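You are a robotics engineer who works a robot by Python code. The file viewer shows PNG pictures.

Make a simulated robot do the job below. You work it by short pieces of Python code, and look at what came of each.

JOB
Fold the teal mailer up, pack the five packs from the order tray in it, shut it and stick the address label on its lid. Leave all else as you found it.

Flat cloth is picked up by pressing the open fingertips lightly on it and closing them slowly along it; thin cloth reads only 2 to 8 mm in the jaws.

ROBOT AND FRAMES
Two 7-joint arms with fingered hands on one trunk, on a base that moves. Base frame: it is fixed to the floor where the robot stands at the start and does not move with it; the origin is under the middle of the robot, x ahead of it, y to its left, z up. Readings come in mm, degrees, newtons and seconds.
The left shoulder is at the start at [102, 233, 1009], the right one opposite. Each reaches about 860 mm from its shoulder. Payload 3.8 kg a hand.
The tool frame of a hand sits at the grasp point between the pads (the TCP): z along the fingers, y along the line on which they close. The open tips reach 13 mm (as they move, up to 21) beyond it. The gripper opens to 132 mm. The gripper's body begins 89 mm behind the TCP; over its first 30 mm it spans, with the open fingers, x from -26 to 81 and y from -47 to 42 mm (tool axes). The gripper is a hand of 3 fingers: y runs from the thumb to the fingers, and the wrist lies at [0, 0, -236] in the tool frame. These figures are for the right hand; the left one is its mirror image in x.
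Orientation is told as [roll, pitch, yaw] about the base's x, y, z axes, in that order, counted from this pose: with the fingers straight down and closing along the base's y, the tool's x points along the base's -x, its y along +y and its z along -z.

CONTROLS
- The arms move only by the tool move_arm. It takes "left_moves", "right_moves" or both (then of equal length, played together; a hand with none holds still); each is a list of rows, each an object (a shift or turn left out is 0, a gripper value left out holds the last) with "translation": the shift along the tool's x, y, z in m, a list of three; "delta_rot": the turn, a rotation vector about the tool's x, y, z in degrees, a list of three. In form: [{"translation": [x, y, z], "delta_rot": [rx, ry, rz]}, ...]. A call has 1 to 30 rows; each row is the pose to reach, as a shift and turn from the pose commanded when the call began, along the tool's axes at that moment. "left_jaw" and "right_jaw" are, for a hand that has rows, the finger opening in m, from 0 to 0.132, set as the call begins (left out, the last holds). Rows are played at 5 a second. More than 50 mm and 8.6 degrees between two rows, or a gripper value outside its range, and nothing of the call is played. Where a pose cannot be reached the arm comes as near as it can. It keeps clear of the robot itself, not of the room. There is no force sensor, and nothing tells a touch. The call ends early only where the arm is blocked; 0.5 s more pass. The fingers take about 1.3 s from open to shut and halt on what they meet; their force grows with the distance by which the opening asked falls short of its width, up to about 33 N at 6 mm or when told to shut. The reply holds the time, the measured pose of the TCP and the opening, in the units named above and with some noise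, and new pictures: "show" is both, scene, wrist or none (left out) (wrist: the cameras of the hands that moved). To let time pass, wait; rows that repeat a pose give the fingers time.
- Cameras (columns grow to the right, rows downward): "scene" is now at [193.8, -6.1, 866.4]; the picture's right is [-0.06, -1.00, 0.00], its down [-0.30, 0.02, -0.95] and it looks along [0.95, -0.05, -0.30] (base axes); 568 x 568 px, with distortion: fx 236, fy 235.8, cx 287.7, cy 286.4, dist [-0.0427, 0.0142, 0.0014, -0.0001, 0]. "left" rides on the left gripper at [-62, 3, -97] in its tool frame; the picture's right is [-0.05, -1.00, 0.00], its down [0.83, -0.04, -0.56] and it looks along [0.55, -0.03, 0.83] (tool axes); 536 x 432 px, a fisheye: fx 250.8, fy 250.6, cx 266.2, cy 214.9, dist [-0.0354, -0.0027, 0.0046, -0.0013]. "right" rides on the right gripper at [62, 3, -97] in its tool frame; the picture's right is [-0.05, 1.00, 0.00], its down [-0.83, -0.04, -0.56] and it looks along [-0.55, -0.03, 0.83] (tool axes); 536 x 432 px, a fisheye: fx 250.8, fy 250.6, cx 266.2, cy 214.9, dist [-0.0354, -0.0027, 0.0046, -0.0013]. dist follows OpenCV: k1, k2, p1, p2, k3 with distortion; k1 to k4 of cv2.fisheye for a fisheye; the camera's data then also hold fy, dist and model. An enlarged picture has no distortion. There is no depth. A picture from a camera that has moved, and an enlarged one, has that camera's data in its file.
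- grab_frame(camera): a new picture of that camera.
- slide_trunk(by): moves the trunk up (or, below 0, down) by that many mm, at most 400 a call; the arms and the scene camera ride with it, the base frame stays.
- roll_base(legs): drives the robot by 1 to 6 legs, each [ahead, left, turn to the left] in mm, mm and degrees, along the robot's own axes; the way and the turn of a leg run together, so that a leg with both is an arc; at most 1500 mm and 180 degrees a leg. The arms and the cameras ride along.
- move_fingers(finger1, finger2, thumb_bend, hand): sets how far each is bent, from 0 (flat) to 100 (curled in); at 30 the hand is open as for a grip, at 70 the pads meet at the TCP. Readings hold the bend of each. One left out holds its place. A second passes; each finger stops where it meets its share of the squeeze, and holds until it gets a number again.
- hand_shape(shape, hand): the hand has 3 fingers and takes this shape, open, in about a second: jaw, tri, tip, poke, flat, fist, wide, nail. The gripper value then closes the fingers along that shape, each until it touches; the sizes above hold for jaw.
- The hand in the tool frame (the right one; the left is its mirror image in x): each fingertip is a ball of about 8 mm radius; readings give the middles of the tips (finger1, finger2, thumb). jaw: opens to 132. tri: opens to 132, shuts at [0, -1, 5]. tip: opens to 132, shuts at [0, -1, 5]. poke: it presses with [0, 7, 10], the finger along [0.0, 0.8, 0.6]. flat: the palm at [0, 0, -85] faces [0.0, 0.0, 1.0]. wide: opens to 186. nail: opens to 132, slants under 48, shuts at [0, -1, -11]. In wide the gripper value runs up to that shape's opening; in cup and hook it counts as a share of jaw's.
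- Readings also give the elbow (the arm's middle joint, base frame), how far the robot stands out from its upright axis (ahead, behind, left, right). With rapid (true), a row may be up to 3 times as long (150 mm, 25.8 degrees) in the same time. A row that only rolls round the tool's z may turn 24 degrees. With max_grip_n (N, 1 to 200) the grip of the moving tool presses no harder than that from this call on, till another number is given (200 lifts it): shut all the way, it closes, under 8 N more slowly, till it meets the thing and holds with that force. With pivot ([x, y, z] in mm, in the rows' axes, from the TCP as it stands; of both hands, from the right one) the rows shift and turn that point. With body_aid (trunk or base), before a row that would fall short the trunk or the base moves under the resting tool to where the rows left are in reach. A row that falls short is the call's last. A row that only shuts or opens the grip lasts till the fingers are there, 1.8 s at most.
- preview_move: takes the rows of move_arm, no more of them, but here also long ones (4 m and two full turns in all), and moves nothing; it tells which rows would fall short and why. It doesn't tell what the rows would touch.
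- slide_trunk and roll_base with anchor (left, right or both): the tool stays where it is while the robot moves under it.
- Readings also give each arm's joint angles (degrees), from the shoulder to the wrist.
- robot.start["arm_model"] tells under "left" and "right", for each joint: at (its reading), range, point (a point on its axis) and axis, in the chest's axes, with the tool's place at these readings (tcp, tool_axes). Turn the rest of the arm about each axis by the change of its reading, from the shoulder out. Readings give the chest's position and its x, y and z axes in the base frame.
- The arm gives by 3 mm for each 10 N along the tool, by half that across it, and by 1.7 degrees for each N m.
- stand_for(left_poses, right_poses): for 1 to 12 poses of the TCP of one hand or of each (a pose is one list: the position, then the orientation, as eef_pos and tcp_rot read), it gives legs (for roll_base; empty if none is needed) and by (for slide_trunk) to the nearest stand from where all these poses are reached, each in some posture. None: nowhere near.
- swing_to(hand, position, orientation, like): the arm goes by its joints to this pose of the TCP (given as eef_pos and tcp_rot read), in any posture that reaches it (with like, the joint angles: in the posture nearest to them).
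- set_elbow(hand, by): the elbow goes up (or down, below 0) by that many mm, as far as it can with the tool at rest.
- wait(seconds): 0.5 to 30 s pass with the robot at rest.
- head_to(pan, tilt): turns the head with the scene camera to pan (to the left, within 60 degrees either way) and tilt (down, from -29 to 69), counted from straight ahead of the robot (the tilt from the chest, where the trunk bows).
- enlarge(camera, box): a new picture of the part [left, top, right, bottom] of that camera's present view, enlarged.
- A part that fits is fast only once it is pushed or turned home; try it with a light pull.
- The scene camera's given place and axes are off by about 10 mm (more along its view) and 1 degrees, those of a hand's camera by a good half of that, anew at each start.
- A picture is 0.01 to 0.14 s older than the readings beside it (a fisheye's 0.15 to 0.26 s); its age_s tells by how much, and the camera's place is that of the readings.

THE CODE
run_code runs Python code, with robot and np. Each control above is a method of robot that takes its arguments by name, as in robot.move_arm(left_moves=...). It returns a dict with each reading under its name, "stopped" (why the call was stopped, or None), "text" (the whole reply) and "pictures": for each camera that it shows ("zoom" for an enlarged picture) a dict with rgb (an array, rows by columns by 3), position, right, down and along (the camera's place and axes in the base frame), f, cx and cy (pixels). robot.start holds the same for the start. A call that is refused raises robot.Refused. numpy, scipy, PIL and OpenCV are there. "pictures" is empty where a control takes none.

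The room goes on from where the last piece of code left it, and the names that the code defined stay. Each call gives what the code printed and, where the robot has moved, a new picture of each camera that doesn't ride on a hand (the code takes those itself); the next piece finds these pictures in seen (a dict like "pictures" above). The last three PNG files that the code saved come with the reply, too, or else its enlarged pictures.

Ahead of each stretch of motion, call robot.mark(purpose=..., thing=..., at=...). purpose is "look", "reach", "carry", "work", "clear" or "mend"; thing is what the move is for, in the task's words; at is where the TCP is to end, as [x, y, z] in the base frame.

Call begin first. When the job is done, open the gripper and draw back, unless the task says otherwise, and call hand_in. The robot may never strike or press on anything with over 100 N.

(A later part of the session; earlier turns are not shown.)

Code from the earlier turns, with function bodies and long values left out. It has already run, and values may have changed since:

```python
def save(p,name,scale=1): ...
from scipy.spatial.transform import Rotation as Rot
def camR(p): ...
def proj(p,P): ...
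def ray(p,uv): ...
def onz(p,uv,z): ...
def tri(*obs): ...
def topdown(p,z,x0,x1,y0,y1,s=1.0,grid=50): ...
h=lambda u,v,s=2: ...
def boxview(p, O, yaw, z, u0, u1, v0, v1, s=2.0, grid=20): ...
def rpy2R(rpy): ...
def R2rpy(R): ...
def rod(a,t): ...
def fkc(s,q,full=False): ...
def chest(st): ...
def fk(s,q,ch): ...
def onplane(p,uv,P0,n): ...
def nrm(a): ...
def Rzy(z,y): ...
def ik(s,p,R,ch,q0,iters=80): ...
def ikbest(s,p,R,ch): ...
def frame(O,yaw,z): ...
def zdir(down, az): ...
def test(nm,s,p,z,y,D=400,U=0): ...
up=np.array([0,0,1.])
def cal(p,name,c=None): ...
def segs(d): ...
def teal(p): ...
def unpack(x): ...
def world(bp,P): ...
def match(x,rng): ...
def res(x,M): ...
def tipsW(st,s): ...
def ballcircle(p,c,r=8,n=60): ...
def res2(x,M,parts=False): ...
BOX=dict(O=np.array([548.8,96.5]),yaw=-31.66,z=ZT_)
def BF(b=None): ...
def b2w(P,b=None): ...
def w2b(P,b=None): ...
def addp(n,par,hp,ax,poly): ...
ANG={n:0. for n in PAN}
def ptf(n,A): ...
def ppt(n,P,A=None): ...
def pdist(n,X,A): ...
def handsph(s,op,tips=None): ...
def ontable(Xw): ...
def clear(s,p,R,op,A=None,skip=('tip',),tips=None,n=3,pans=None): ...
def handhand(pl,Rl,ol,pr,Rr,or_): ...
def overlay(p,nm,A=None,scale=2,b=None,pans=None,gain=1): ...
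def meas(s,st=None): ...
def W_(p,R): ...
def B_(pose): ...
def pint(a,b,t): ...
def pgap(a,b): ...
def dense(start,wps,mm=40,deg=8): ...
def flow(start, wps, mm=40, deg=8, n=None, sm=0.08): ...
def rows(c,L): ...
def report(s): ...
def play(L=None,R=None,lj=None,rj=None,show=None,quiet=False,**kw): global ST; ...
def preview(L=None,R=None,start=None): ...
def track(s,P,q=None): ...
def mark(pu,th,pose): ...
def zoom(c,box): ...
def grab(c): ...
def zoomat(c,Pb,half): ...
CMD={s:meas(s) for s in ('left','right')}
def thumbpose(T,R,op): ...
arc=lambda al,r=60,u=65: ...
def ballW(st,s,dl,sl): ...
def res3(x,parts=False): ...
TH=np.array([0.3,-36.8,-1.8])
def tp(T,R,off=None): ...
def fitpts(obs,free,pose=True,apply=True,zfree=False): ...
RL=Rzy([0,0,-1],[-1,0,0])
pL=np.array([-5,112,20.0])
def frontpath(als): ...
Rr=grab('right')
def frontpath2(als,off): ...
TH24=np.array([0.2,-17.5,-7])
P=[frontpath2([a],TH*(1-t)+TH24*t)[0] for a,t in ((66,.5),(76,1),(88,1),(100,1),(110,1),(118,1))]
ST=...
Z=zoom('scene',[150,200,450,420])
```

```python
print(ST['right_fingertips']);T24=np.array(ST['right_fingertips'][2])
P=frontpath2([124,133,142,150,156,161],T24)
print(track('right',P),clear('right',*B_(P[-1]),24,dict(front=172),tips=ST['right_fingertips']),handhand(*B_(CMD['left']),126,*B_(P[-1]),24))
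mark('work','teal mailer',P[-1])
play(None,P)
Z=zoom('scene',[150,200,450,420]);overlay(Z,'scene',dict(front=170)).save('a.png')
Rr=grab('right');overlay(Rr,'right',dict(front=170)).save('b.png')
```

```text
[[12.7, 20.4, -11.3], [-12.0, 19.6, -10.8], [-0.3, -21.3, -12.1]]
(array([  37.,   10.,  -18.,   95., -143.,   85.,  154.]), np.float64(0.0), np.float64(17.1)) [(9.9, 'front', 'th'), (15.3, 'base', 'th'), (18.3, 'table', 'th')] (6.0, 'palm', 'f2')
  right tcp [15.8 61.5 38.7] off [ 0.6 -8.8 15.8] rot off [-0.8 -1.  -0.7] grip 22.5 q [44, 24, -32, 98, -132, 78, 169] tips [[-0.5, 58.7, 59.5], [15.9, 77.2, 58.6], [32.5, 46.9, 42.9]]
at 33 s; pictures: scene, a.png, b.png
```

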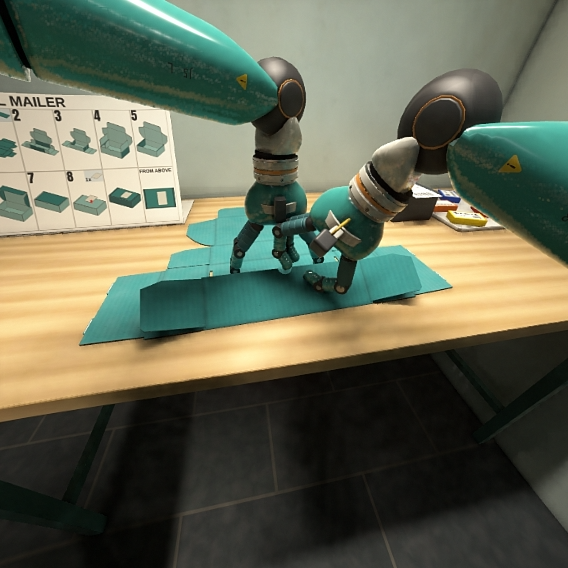

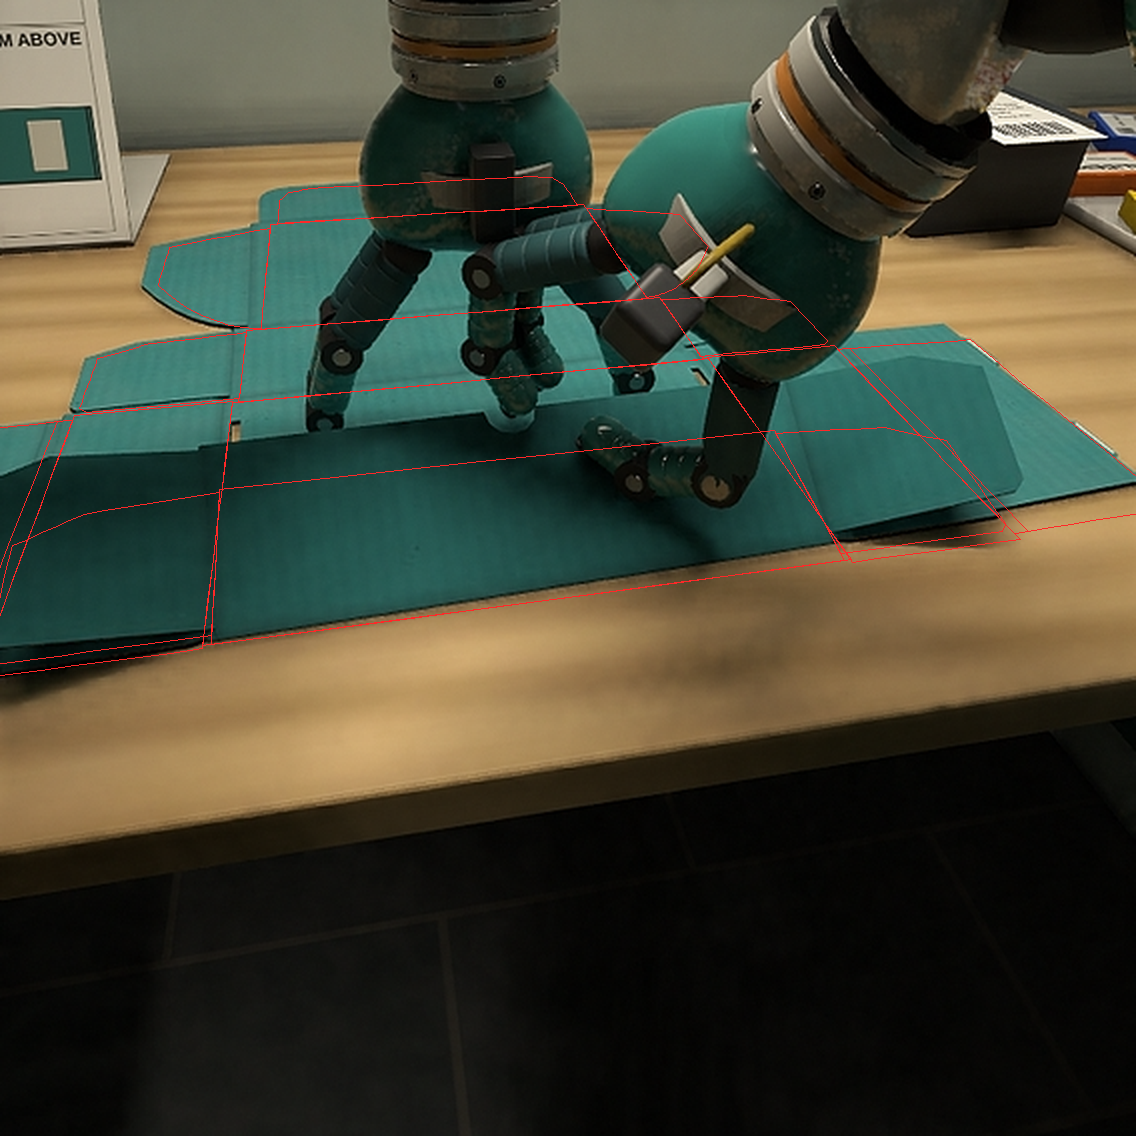

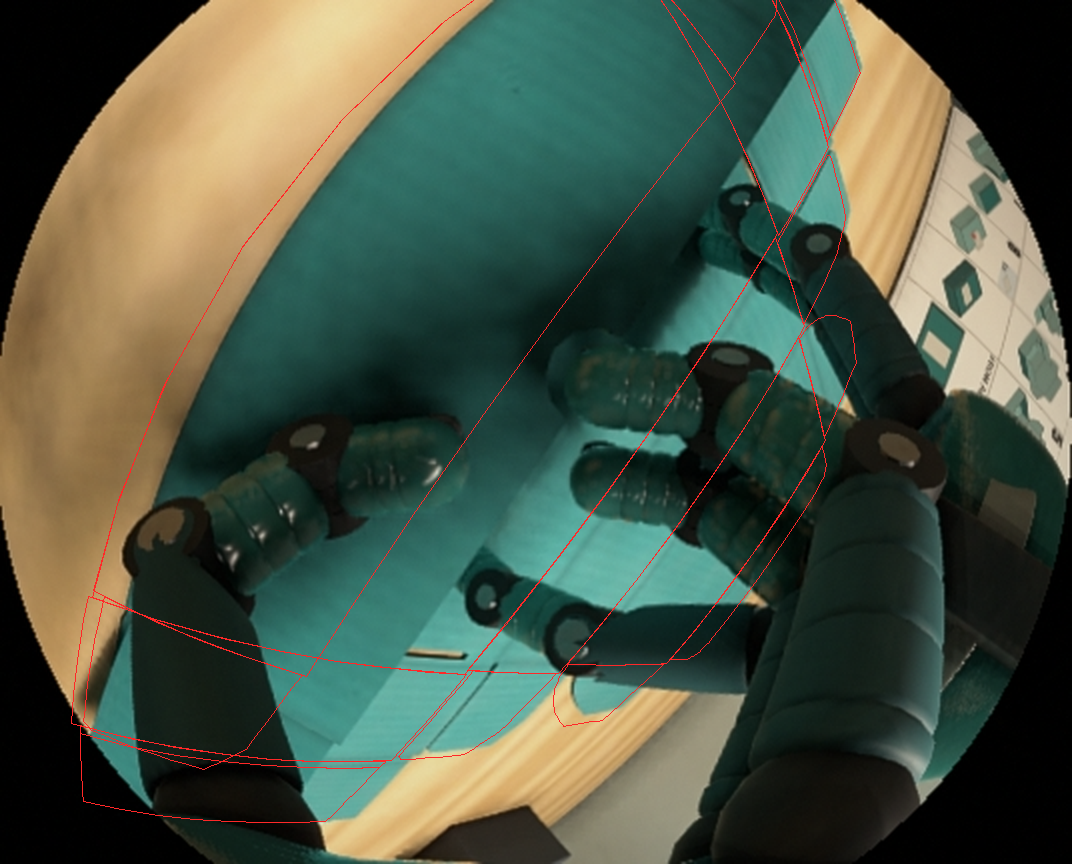

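```python
Zmax=Z
P=frontpath2([140,124,108,92,76,62,48],T24)
mark('clear','teal mailer',P[-1])
play(None,P);report('left')
Z=zoom('scene',[130,190,470,420]);overlay(Z,'scene',dict(front=70)).save('a.png')
Rr=grab('right');overlay(Rr,'right',dict(front=70)).save('b.png')
```

```text
Traceback (most recent call last):
  File "code37", line 5, in <module>
    play(None,P);report('left')
    ~~~~^^^^^^^^
Refused: row 1 steps farther than a row can; nothing moved
at 33 s; pictures: scene
```

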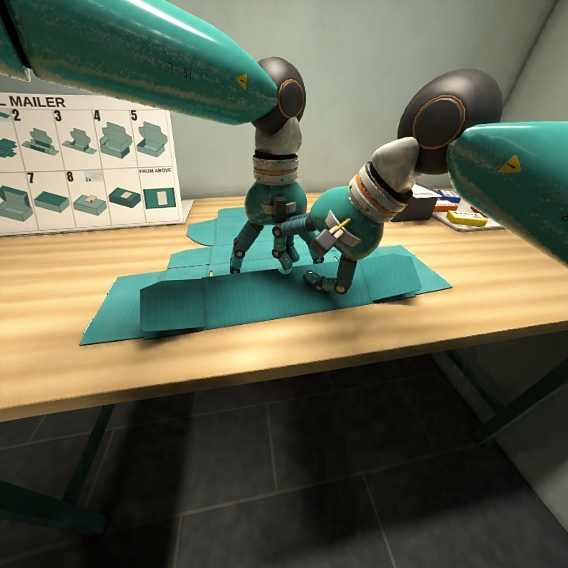

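```python
P=frontpath2([146,131,116,100,84,68,54,44],T24)
play(None,P);report('left')
Z=zoom('scene',[130,190,470,420]);overlay(Z,'scene',dict(front=70)).save('a.png')
Rr=grab('right');overlay(Rr,'right',dict(front=70)).save('b.png')
```

```text
right tcp [ 19.6 -33.6  63.6] off [-1.1  0.9  0.9] rot off [0.1 0.  0. ] grip 24.3 q [9, 30, -23, 116, -108, 37, 134] tips [[15.7, -47.0, 86.2], [31.4, -27.9, 85.3], [32.7, -44.3, 46.0]]
  left tcp [ -5.  111.8  16.9] off [-0.  -0.2  8.9] rot off [ 0.3 -0.2 -0.1] grip 126.0 q [85, 22, -79, 60, -97, 77, -24] tips [[-76.6, 124.0, 10.7], [-77.3, 100.2, 11.8], [67.3, 111.1, 13.4]]
at 36 s; pictures: scene, a.png, b.png
```

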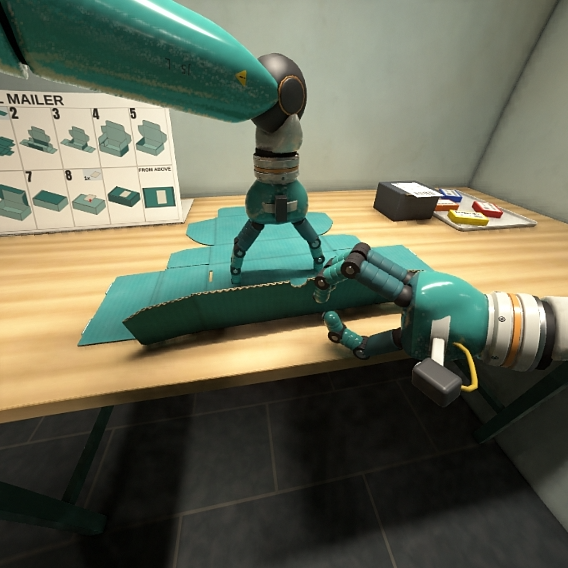

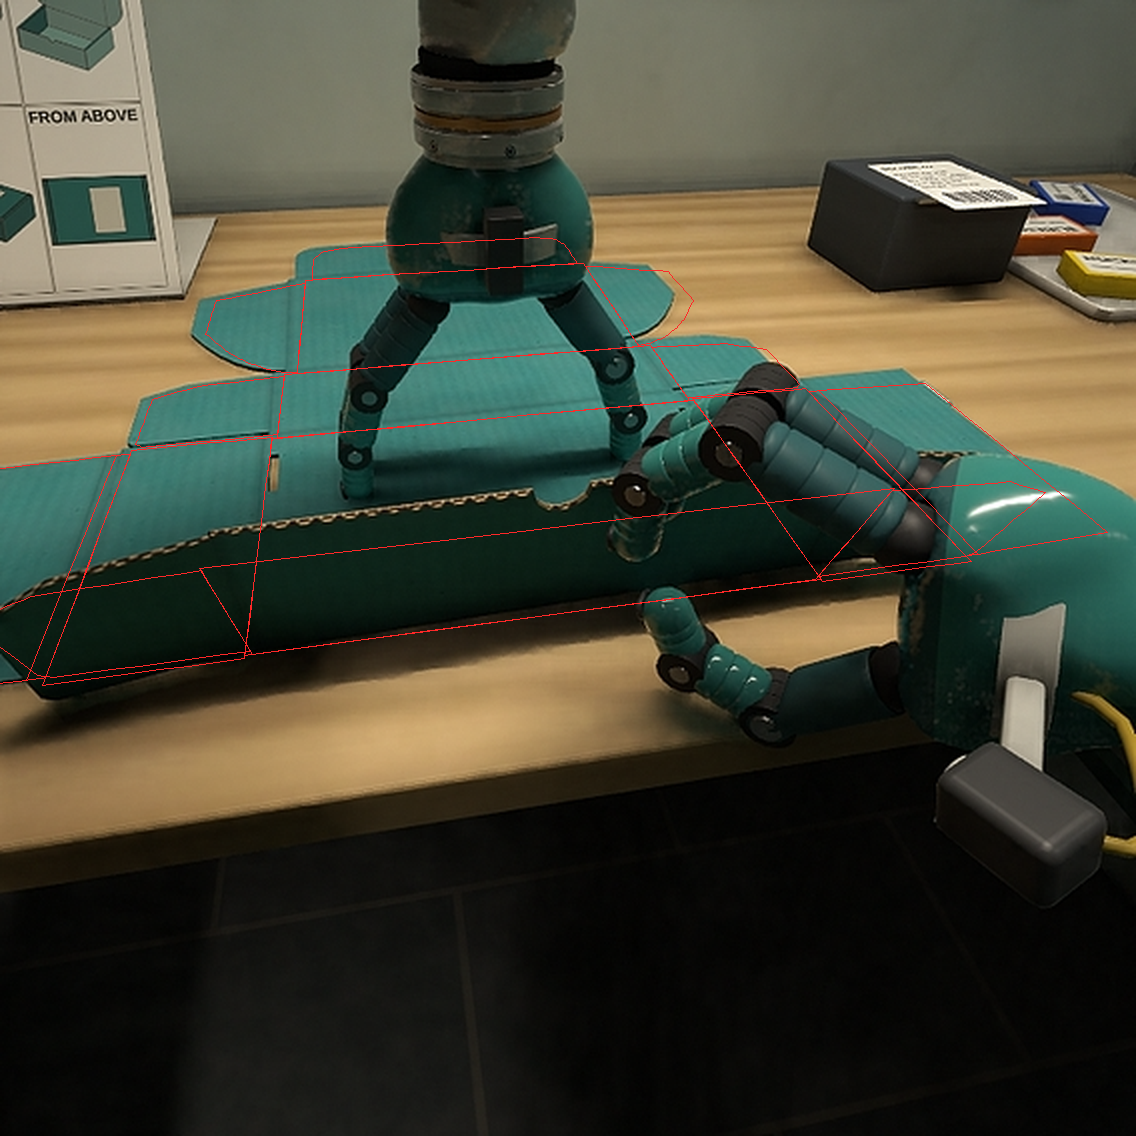

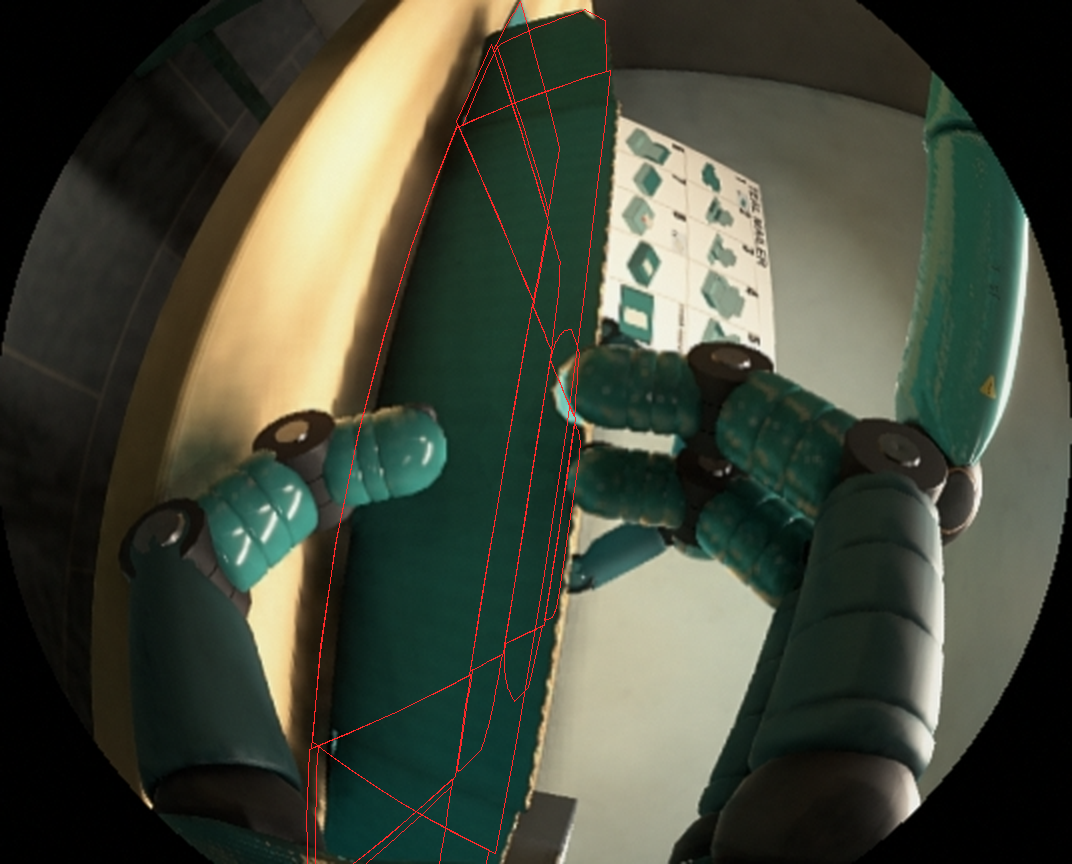

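```python
ANG.update(front=78,efL=-12,efR=-12)
Zr=Z
fitpts([(Z,'scene','front',(-123.5,-75.5,1.5),h(212,533)),(Z,'scene','front',(0,-75.5,1.5),h(562,487)),(Z,'scene','efL',(-176,-70,1.5),h(45,580)),(Z,'scene','efL',(-197,-3.7,0),h(48,699)),(Z,'scene','base',(-120,124.8,3),h(274,473)),(Z,'scene','inR',(282.3,157.5,3),h(903,369)),(Z,'scene','ebL',(-200,167,3),h(129,445)),(Z,'scene','flL',(-181,309,3),h(192,331))],['front','efL'])
ANG['efR']=ANG['efL']
overlay(Z,'scene').save('a.png')
Lz=grab('left');overlay(Lz,'left').save('b.png')
overlay(Zmax,'scene',dict(front=136)).save('c.png')
```

```text
O [574.2  65.3] yaw -17.73 d [1.1 8.4] 1.97 {'front': 78.2, 'efL': -7.2} res [1.1 0.8 0.5 2.6 1.5 0.8 0.9 0.9]
at 36 s; pictures: a.png, b.png, c.png
```

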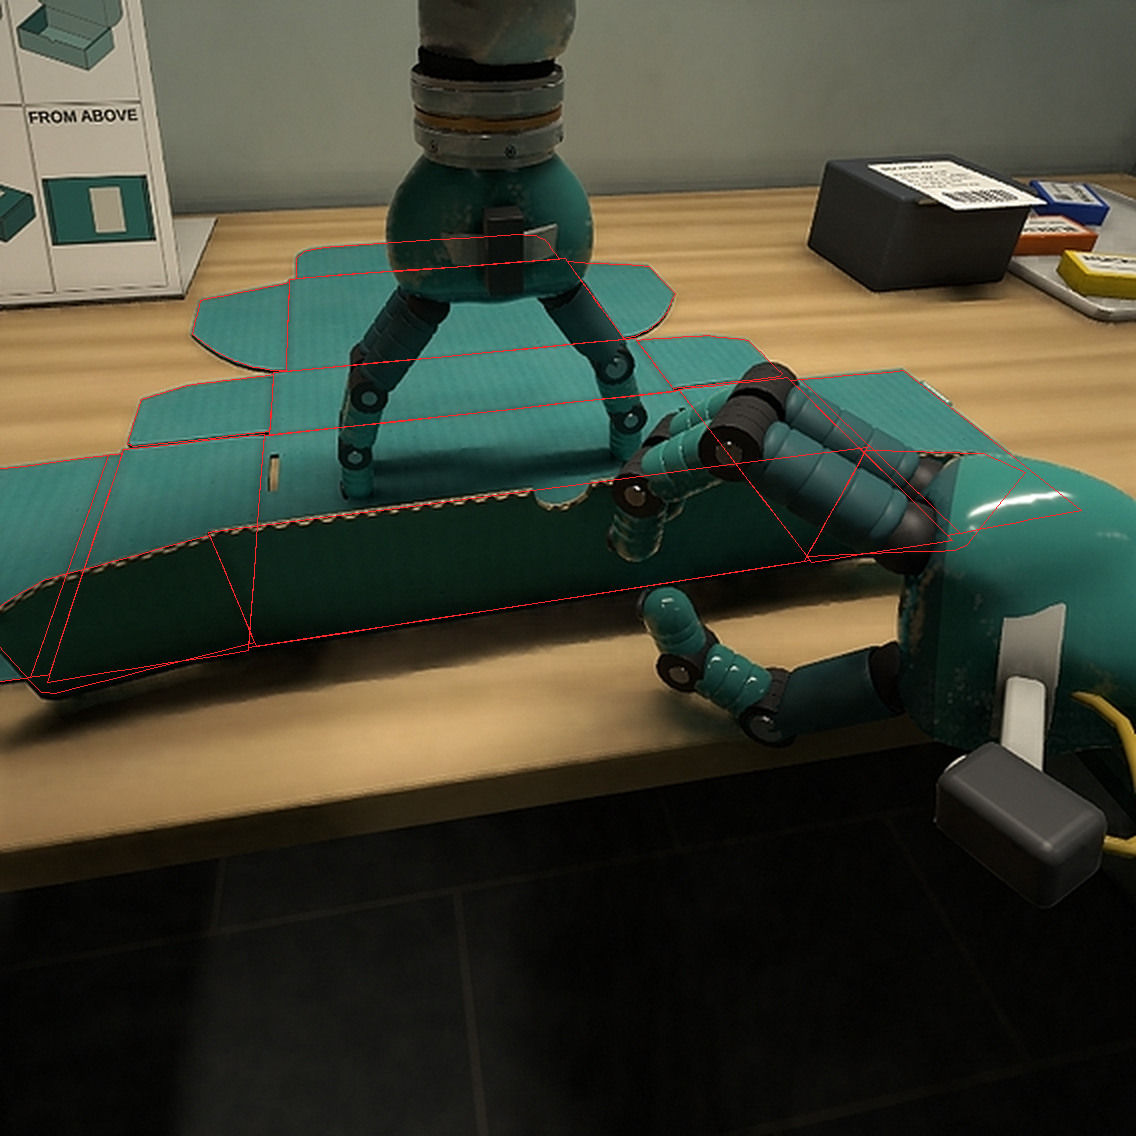

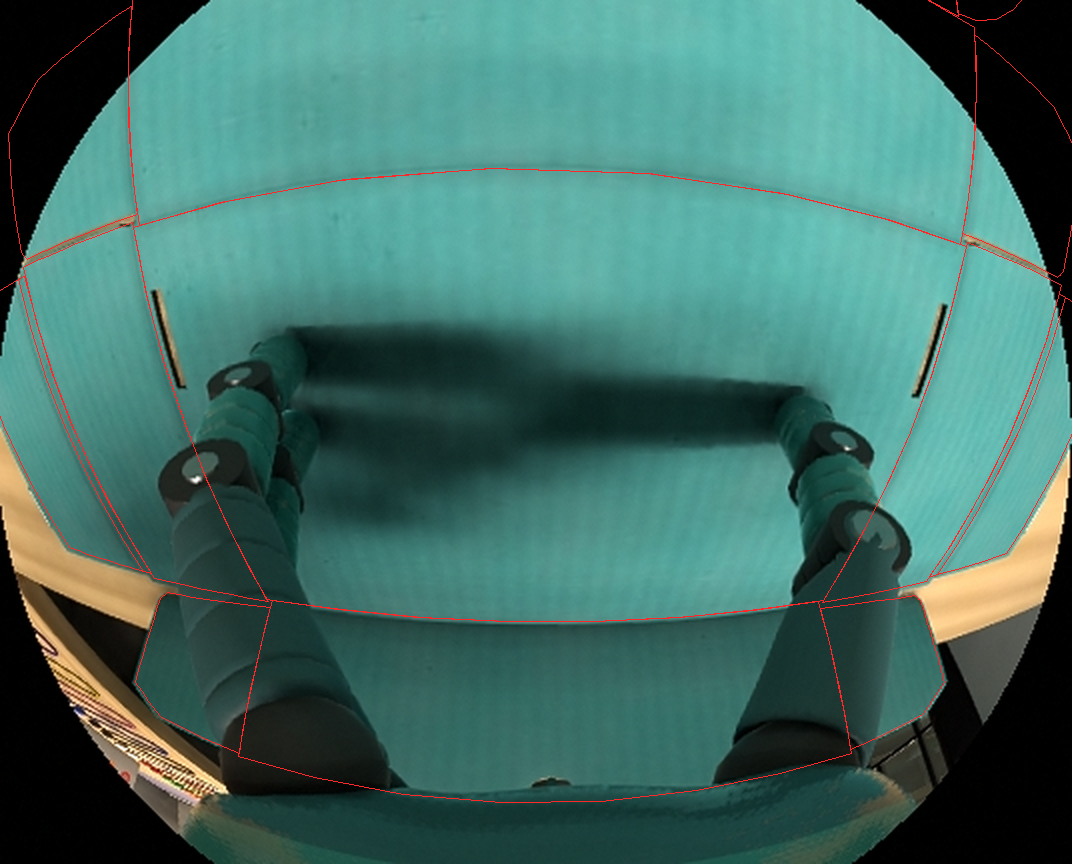

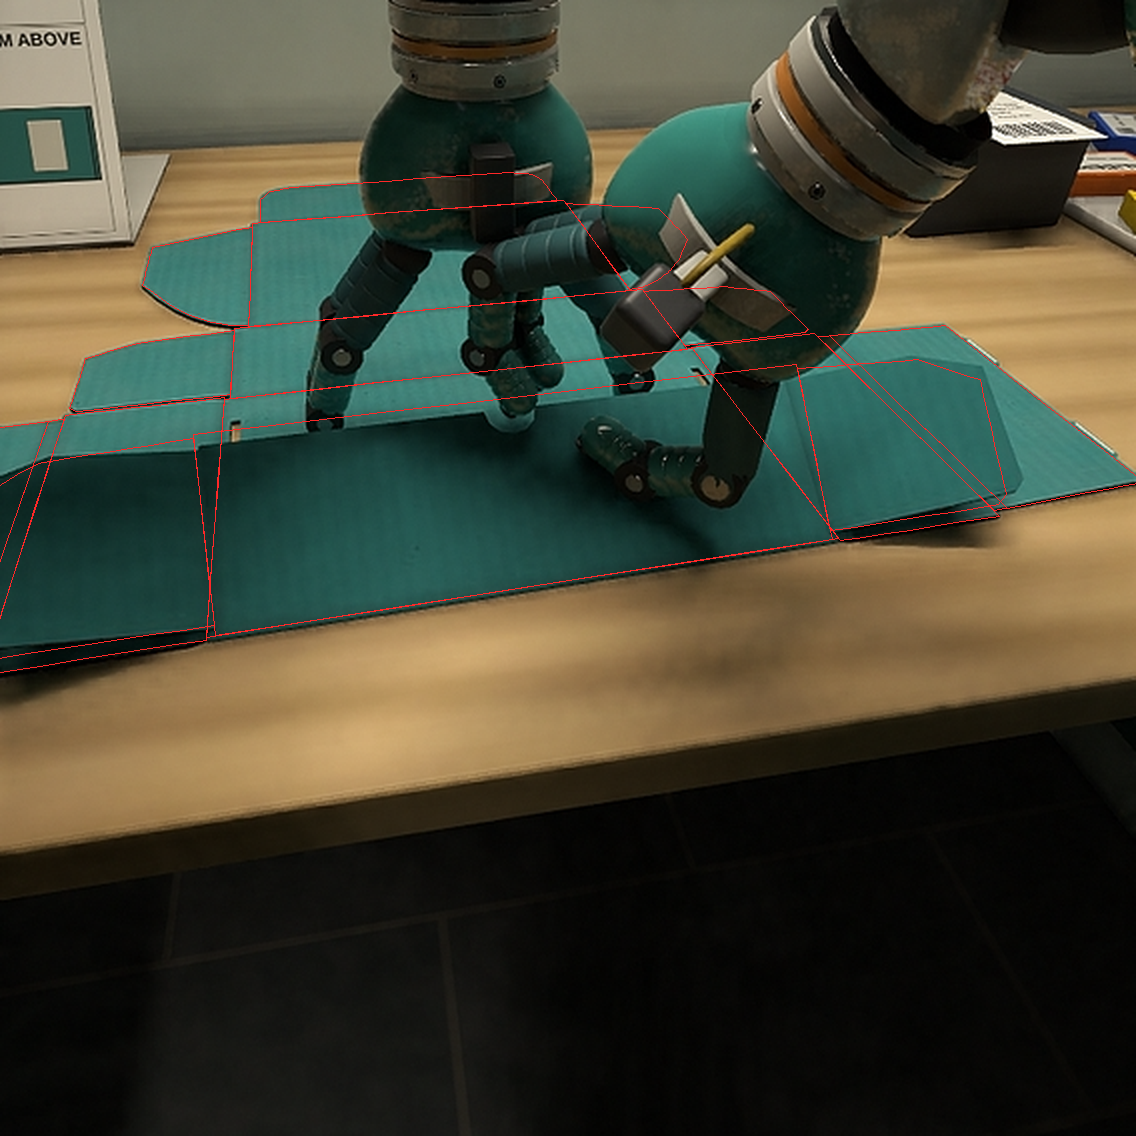

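```python
def T2(x,y,hd):
    R=Rot.from_euler('z',hd,degrees=True).as_matrix();return np.array([x,y,0.]),R
def ride(pose,a,b):
    ta,Ra=T2(*a);tb,Rb=T2(*b);M=Rb@Ra.T;return M@(pose[0]-ta)+tb,M@pose[1]
def legto(a,b):
    th=np.radians(b[2]-a[2]);d=Rot.from_euler('z',-np.radians(a[2])-th/2).as_matrix()[:2,:2]@(np.array(b[:2])-a[:2]);d/=np.sinc(th/2/np.pi);return [round(float(d[0]),1),round(float(d[1]),1),round(float(b[2]-a[2]),2)]
cur=np.array(ST['robot x, y, heading']);o_=b2w([0,-352,0]);tgt=np.array([o_[0],o_[1],BOX['yaw']]);print(cur,tgt,legto(cur,tgt))
RLd=Rzy([0,0,-1],[-0.6,-0.8,0]);Lpre=ride(W_([0,75,125],RLd),tgt,cur)
TH40=np.array([0,-29,-9.]);Rn=Rzy(zdir(70,51),up);Rpre=ride(tp([185,243,90],Rn,TH40),tgt,cur)
cl=B_(CMD['left']);cr=B_(CMD['right'])
PR=flow(CMD['right'],[W_(cr[0]+[60,-12,50],cr[1]),pint(W_([200,-10,170],cr[1]),Rpre,0.35),Rpre])
PL=flow(CMD['left'],[W_(cl[0]+[0,0,95],cl[1]),pint(W_(cl[0]+[0,0,125],cl[1]),Lpre,0.3),Lpre],n=len(PR))
print(len(PL),len(PR),track('left',PL),track('right',PR))
print(min(clear('right',*B_(p),24,skip=())[0] for p in PR),min(clear('left',*B_(p),126,skip=())[0] for p in PL[1:]),min(handhand(*B_(a),126,*B_(b),40) for a,b in zip(PL,PR)))
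preview(PL,PR)
```

```text
[203.  294.8 -31.3] [238.90829153 172.46288132 -17.73122559] [83.6, -96.6, 13.57]
11 11 (array([104.,  35., -91.,  95., -82.,  73.,  43.]), np.float64(0.0), np.float64(34.5)) (array([  62.,   31.,  -24.,   70., -126.,   90.,  158.]), np.float64(0.0), np.float64(13.9))
(21.5, 'front', 'thtip') (38.2, 'front', 'f1tip') (89.8, 'th', 'f1tip')
every row is in reach
left fingertips at the last pose, as now bent (base frame): [[551.0, 145.0, 916.0], [529.0, 137.0, 917.0], [594.0, 7.0, 917.0]]
right fingertips at the last pose, as now bent (base frame): [[654.0, -146.0, 906.0], [662.0, -169.0, 906.0], [621.0, -170.0, 893.0]]
at 36 s; pictures: scene
```

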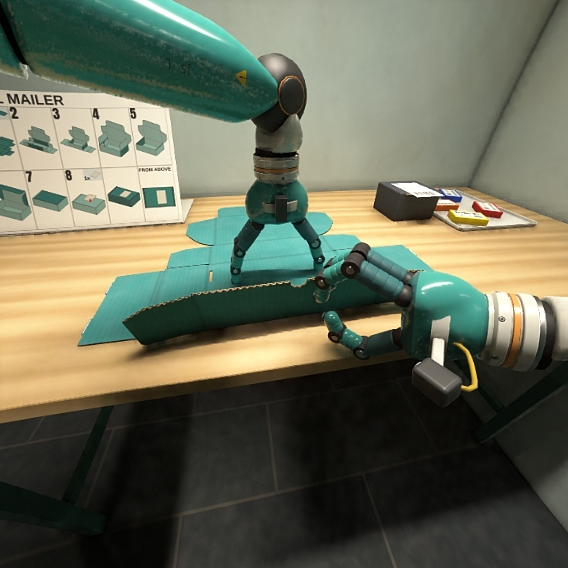

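```python
mark('reach','teal mailer',tp([185,243,90],Rn,TH40))
play(PL,PR,rj=40)
def roll(tgt,**kw):
    global ST
    cur=np.array(ST['robot x, y, heading']);ST=robot.roll_base(legs=[legto(cur,tgt)],**kw);new=np.array(ST['robot x, y, heading'])
    print('base',new,'stopped',ST['stopped'])
    for s in CMD:
        if kw.get('anchor') not in (s,'both'): CMD[s]=ride(CMD[s],cur,new)
        report(s)
roll(tgt)
print(ST['right_fingertips'])
Z=zoom('scene',[110,190,470,470]);overlay(Z,'scene').save('a.png')
overlay(grab('right'),'right').save('b.png')
save(zoom('right',[150,150,330,330]),'c.png',2)
```

```text
left tcp [ -4.9  -8.5 124.5] off [ 0.5 -0.1 -0.5] rot off [-0.2 -0.1 -0. ] grip 125.3 q [92, 33, -74, 95, -93, 87, 43] tips [[-66.4, -44.9, 119.9], [-51.6, -63.6, 119.5], [51.3, 37.1, 120.7]]
  right tcp [196.5 135.3  91.1] off [ 1.1 -0.3 -0.4] rot off [-0.1  0.   0.1] grip 37.3 q [66, 38, -38, 70, -113, 82, 163] tips [[174.0, 146.1, 111.2], [192.1, 160.2, 110.8], [215.6, 109.8, 92.3]]
base [236.6 169.2 -17.9] stopped None
  left tcp [  1.7  75.  122.7] off [-3.3  1.3 -2.3] rot off [-0.4 -0.1 -0.2] grip 125.3 q [92, 33, -75, 95, -93, 87, 43] tips [[-49.9, 25.5, 118.3], [-31.2, 10.6, 117.9], [46.0, 132.1, 118.6]]
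  right tcp [164.1 264.5  88.5] off [-2.8  4.1 -3. ] rot off [-0.2  0.   0.1] grip 37.3 q [66, 38, -38, 70, -113, 82, 162] tips [[139.7, 269.8, 108.6], [154.1, 287.7, 108.2], [188.6, 244.1, 89.7]]
[[11.3, 27.8, -11.3], [-11.6, 27.8, -10.9], [0.4, -29.5, -12.0]]
at 40 s; pictures: scene, a.png, b.png, c.png
```

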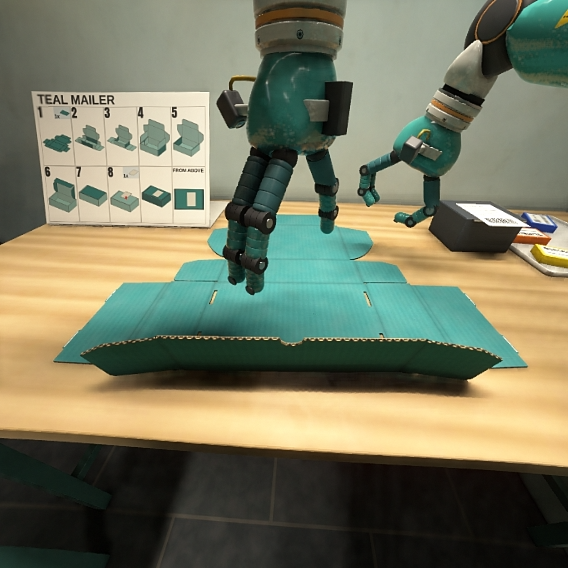

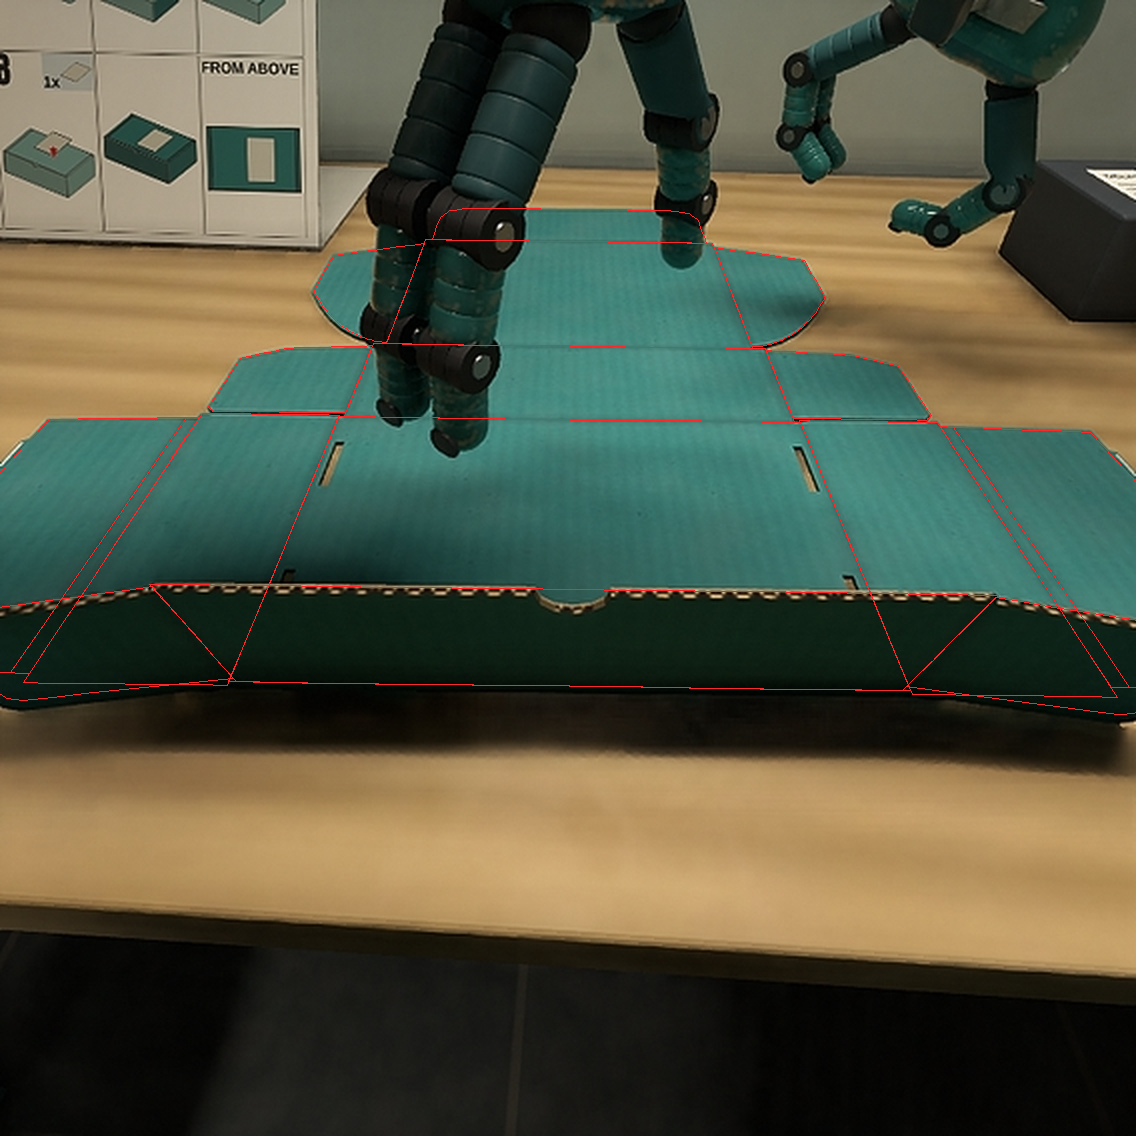

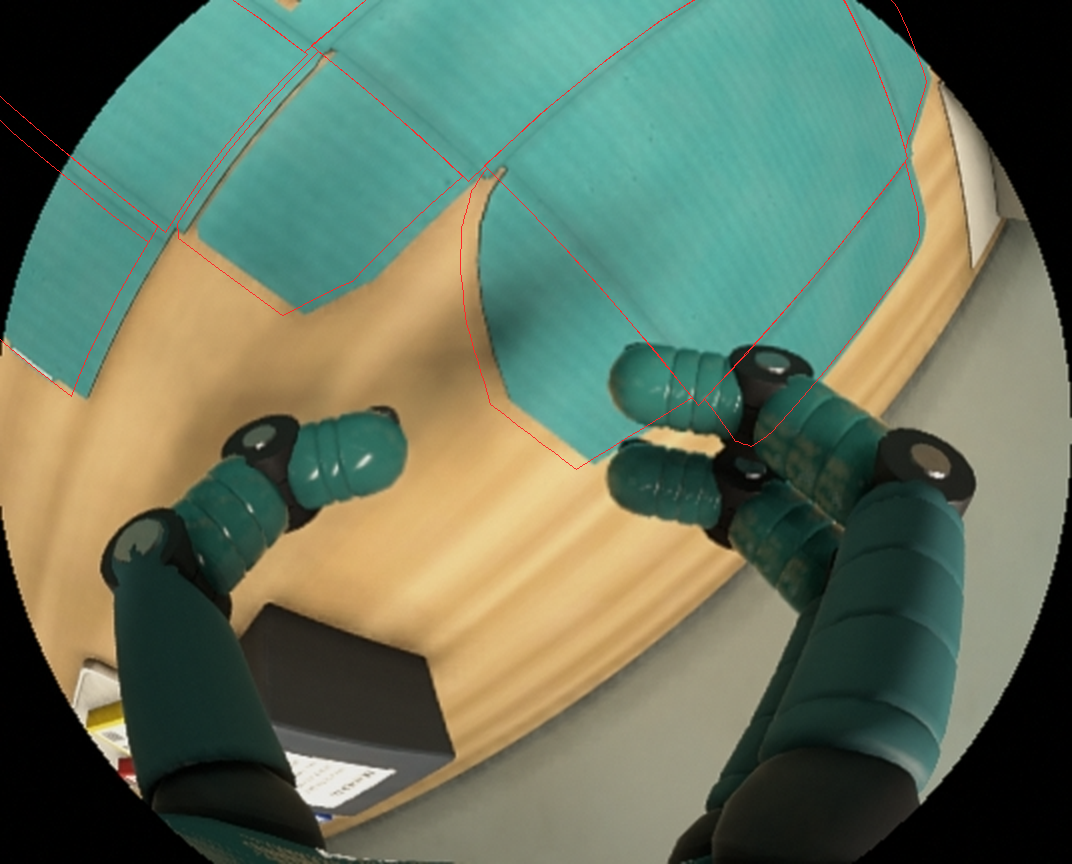

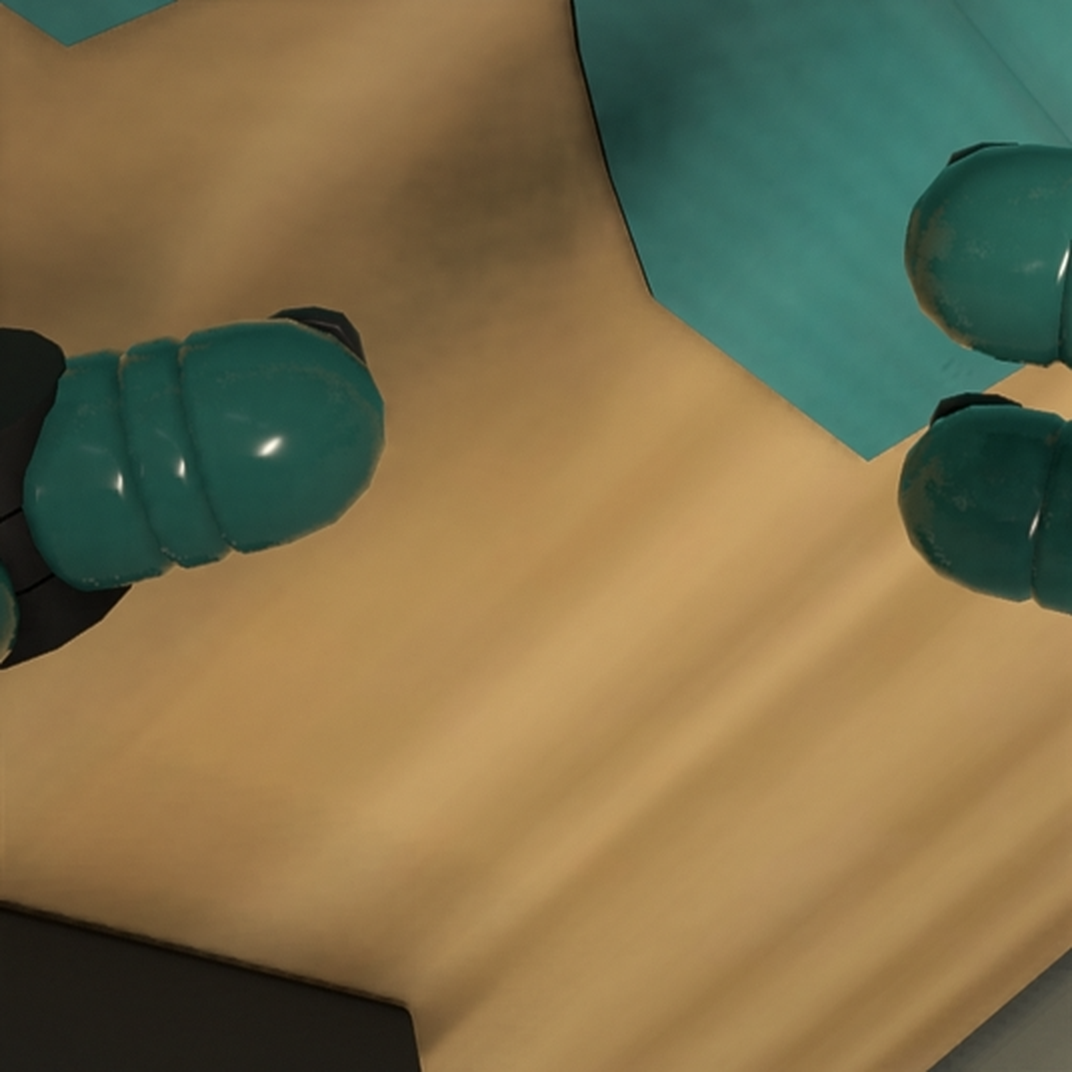

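```python
ST=robot.wait(seconds=0.5);report('left');report('right');print(ST['right_fingertips'])
Zt=zoomat('scene',w2b(tipsW(ST,'right')[2])+[5,-5,15],32);save(Zt,'a.png',2)
overlay(grab('right'),'right').save('b.png')
```

```text
left tcp [  0.6  74.6 123.7] off [-4.4  0.9 -1.3] rot off [-0.5 -0.1 -0.1] grip 125.3 q [92, 33, -75, 95, -93, 87, 43] tips [[-50.9, 25.0, 119.3], [-32.2, 10.2, 119.0], [44.7, 131.8, 119.6]]
  right tcp [164.2 263.1  89. ] off [-2.7  2.8 -2.5] rot off [-0.3  0.1  0. ] grip 37.3 q [66, 38, -38, 70, -113, 82, 162] tips [[139.9, 268.5, 109.1], [154.2, 286.4, 108.7], [188.6, 242.7, 90.2]]
[[11.3, 27.8, -11.3], [-11.6, 27.8, -10.9], [0.4, -29.5, -12.0]]
at 41 s; pictures: scene, a.png, b.png
```

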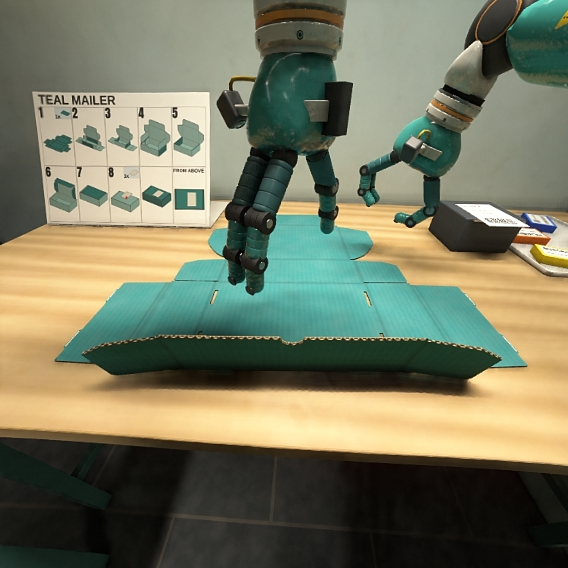

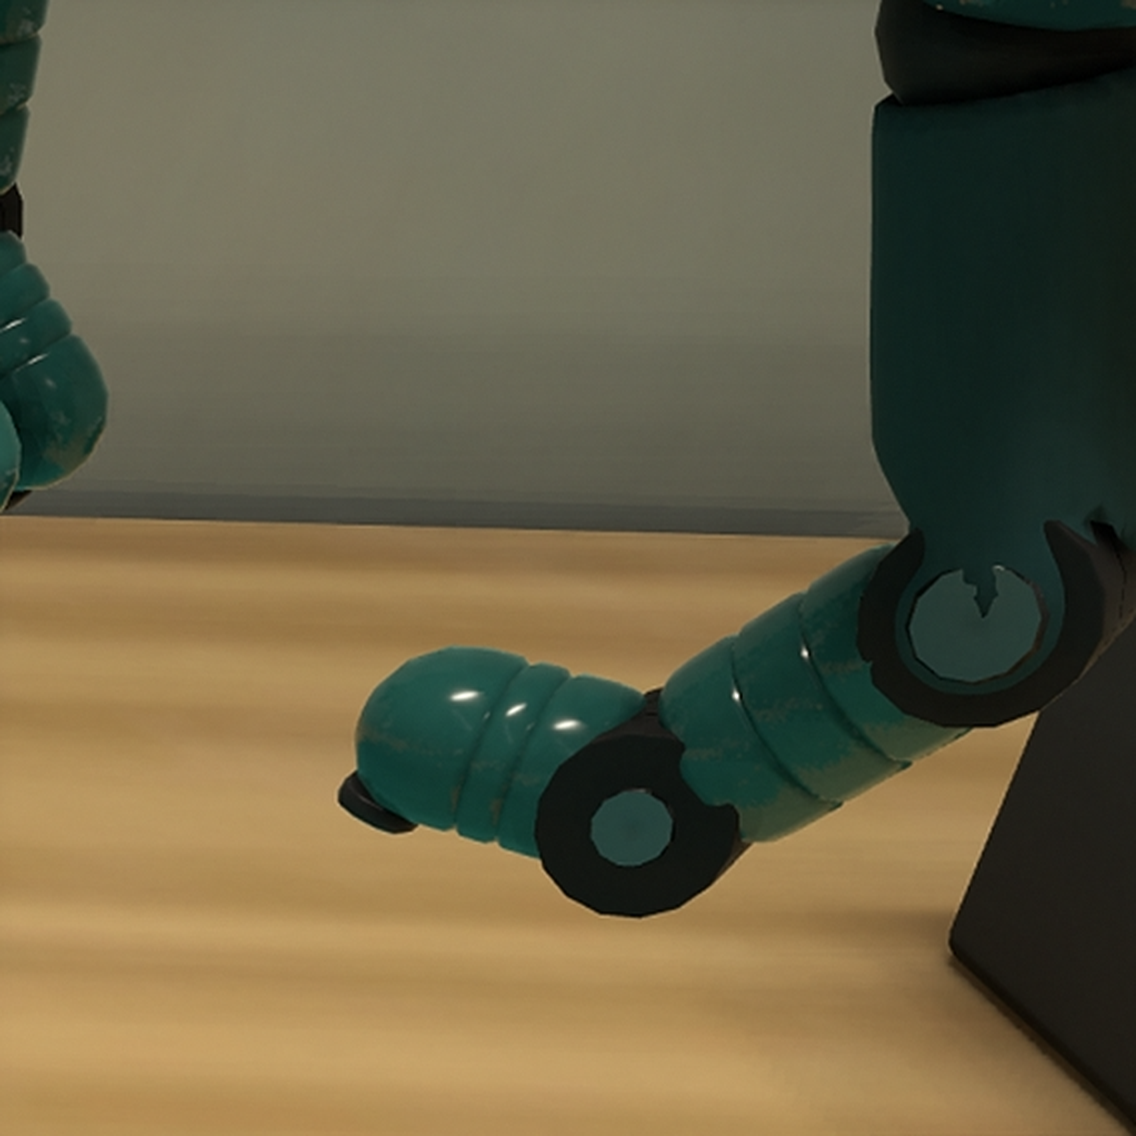

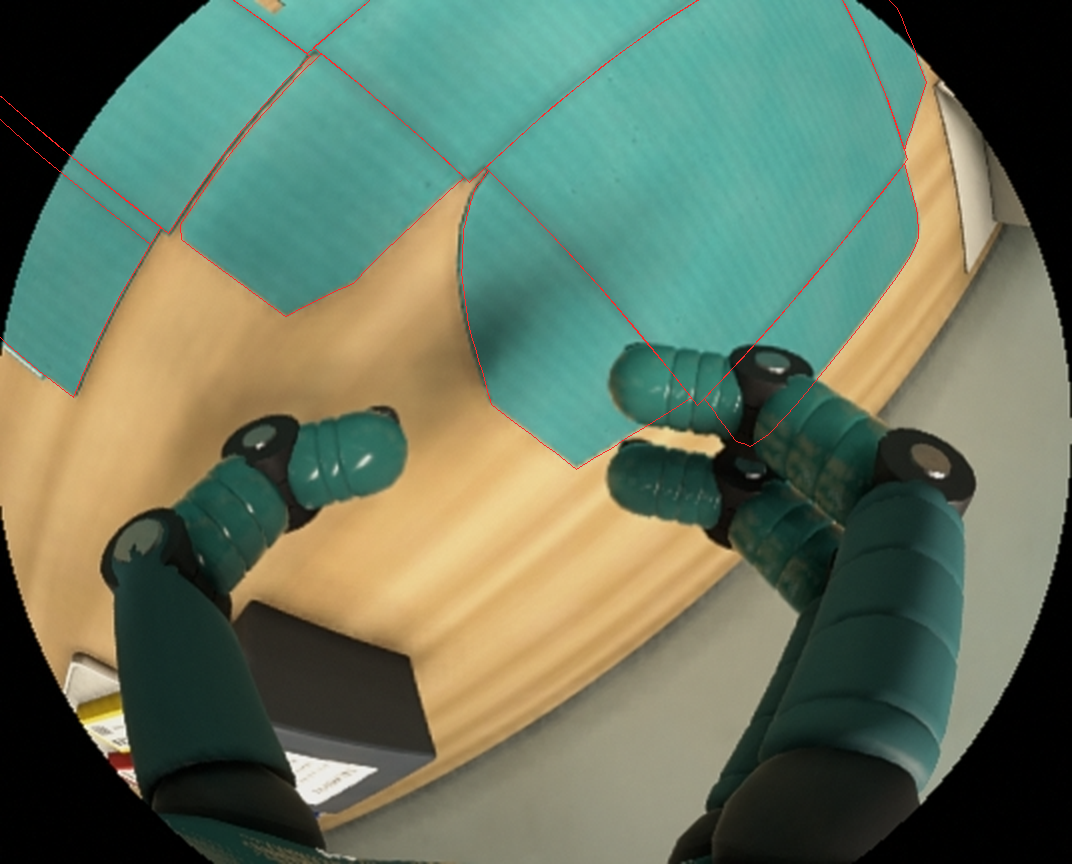

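```python
for s in CMD: CMD[s]=(meas(s)[0],CMD[s][1])
pm,Rm=meas('right');q=cal(Zt,'scene')
for nm,uv,X in (('DIP',(632,827),10),('PIP',(978,625),12),('ball',(447,737),0),('nailtip',(352,780),0),('nailcorner',(340,797),4),('nailback',(410,828),4)):
    P=onplane(q,[h(*uv)],pm+Rm[:,0]*X,Rm[:,0])[0];print(nm,((P-pm)@Rm).round(1),w2b(P).round(1))
Zr=zoom('right',[40,180,220,330]);save(Zr,'a.png',2)
```

```text
DIP [ 10.  -50.6 -15.7] [198.9 221.9  86.6]
PIP [ 12.  -63.  -47.7] [215.2 206.3 112.5]
ball [  0.  -30.3  -8.9] [188.6 243.2  87.1]
nailtip [  0.  -25.2  -0. ] [182.6 248.1  80.4]
nailcorner [  4.  -25.7   0.3] [180.3 244.8  80. ]
nailback [  4.  -33.3  -1.1] [186.2 240.   78.7]
at 41 s; pictures: a.png
```

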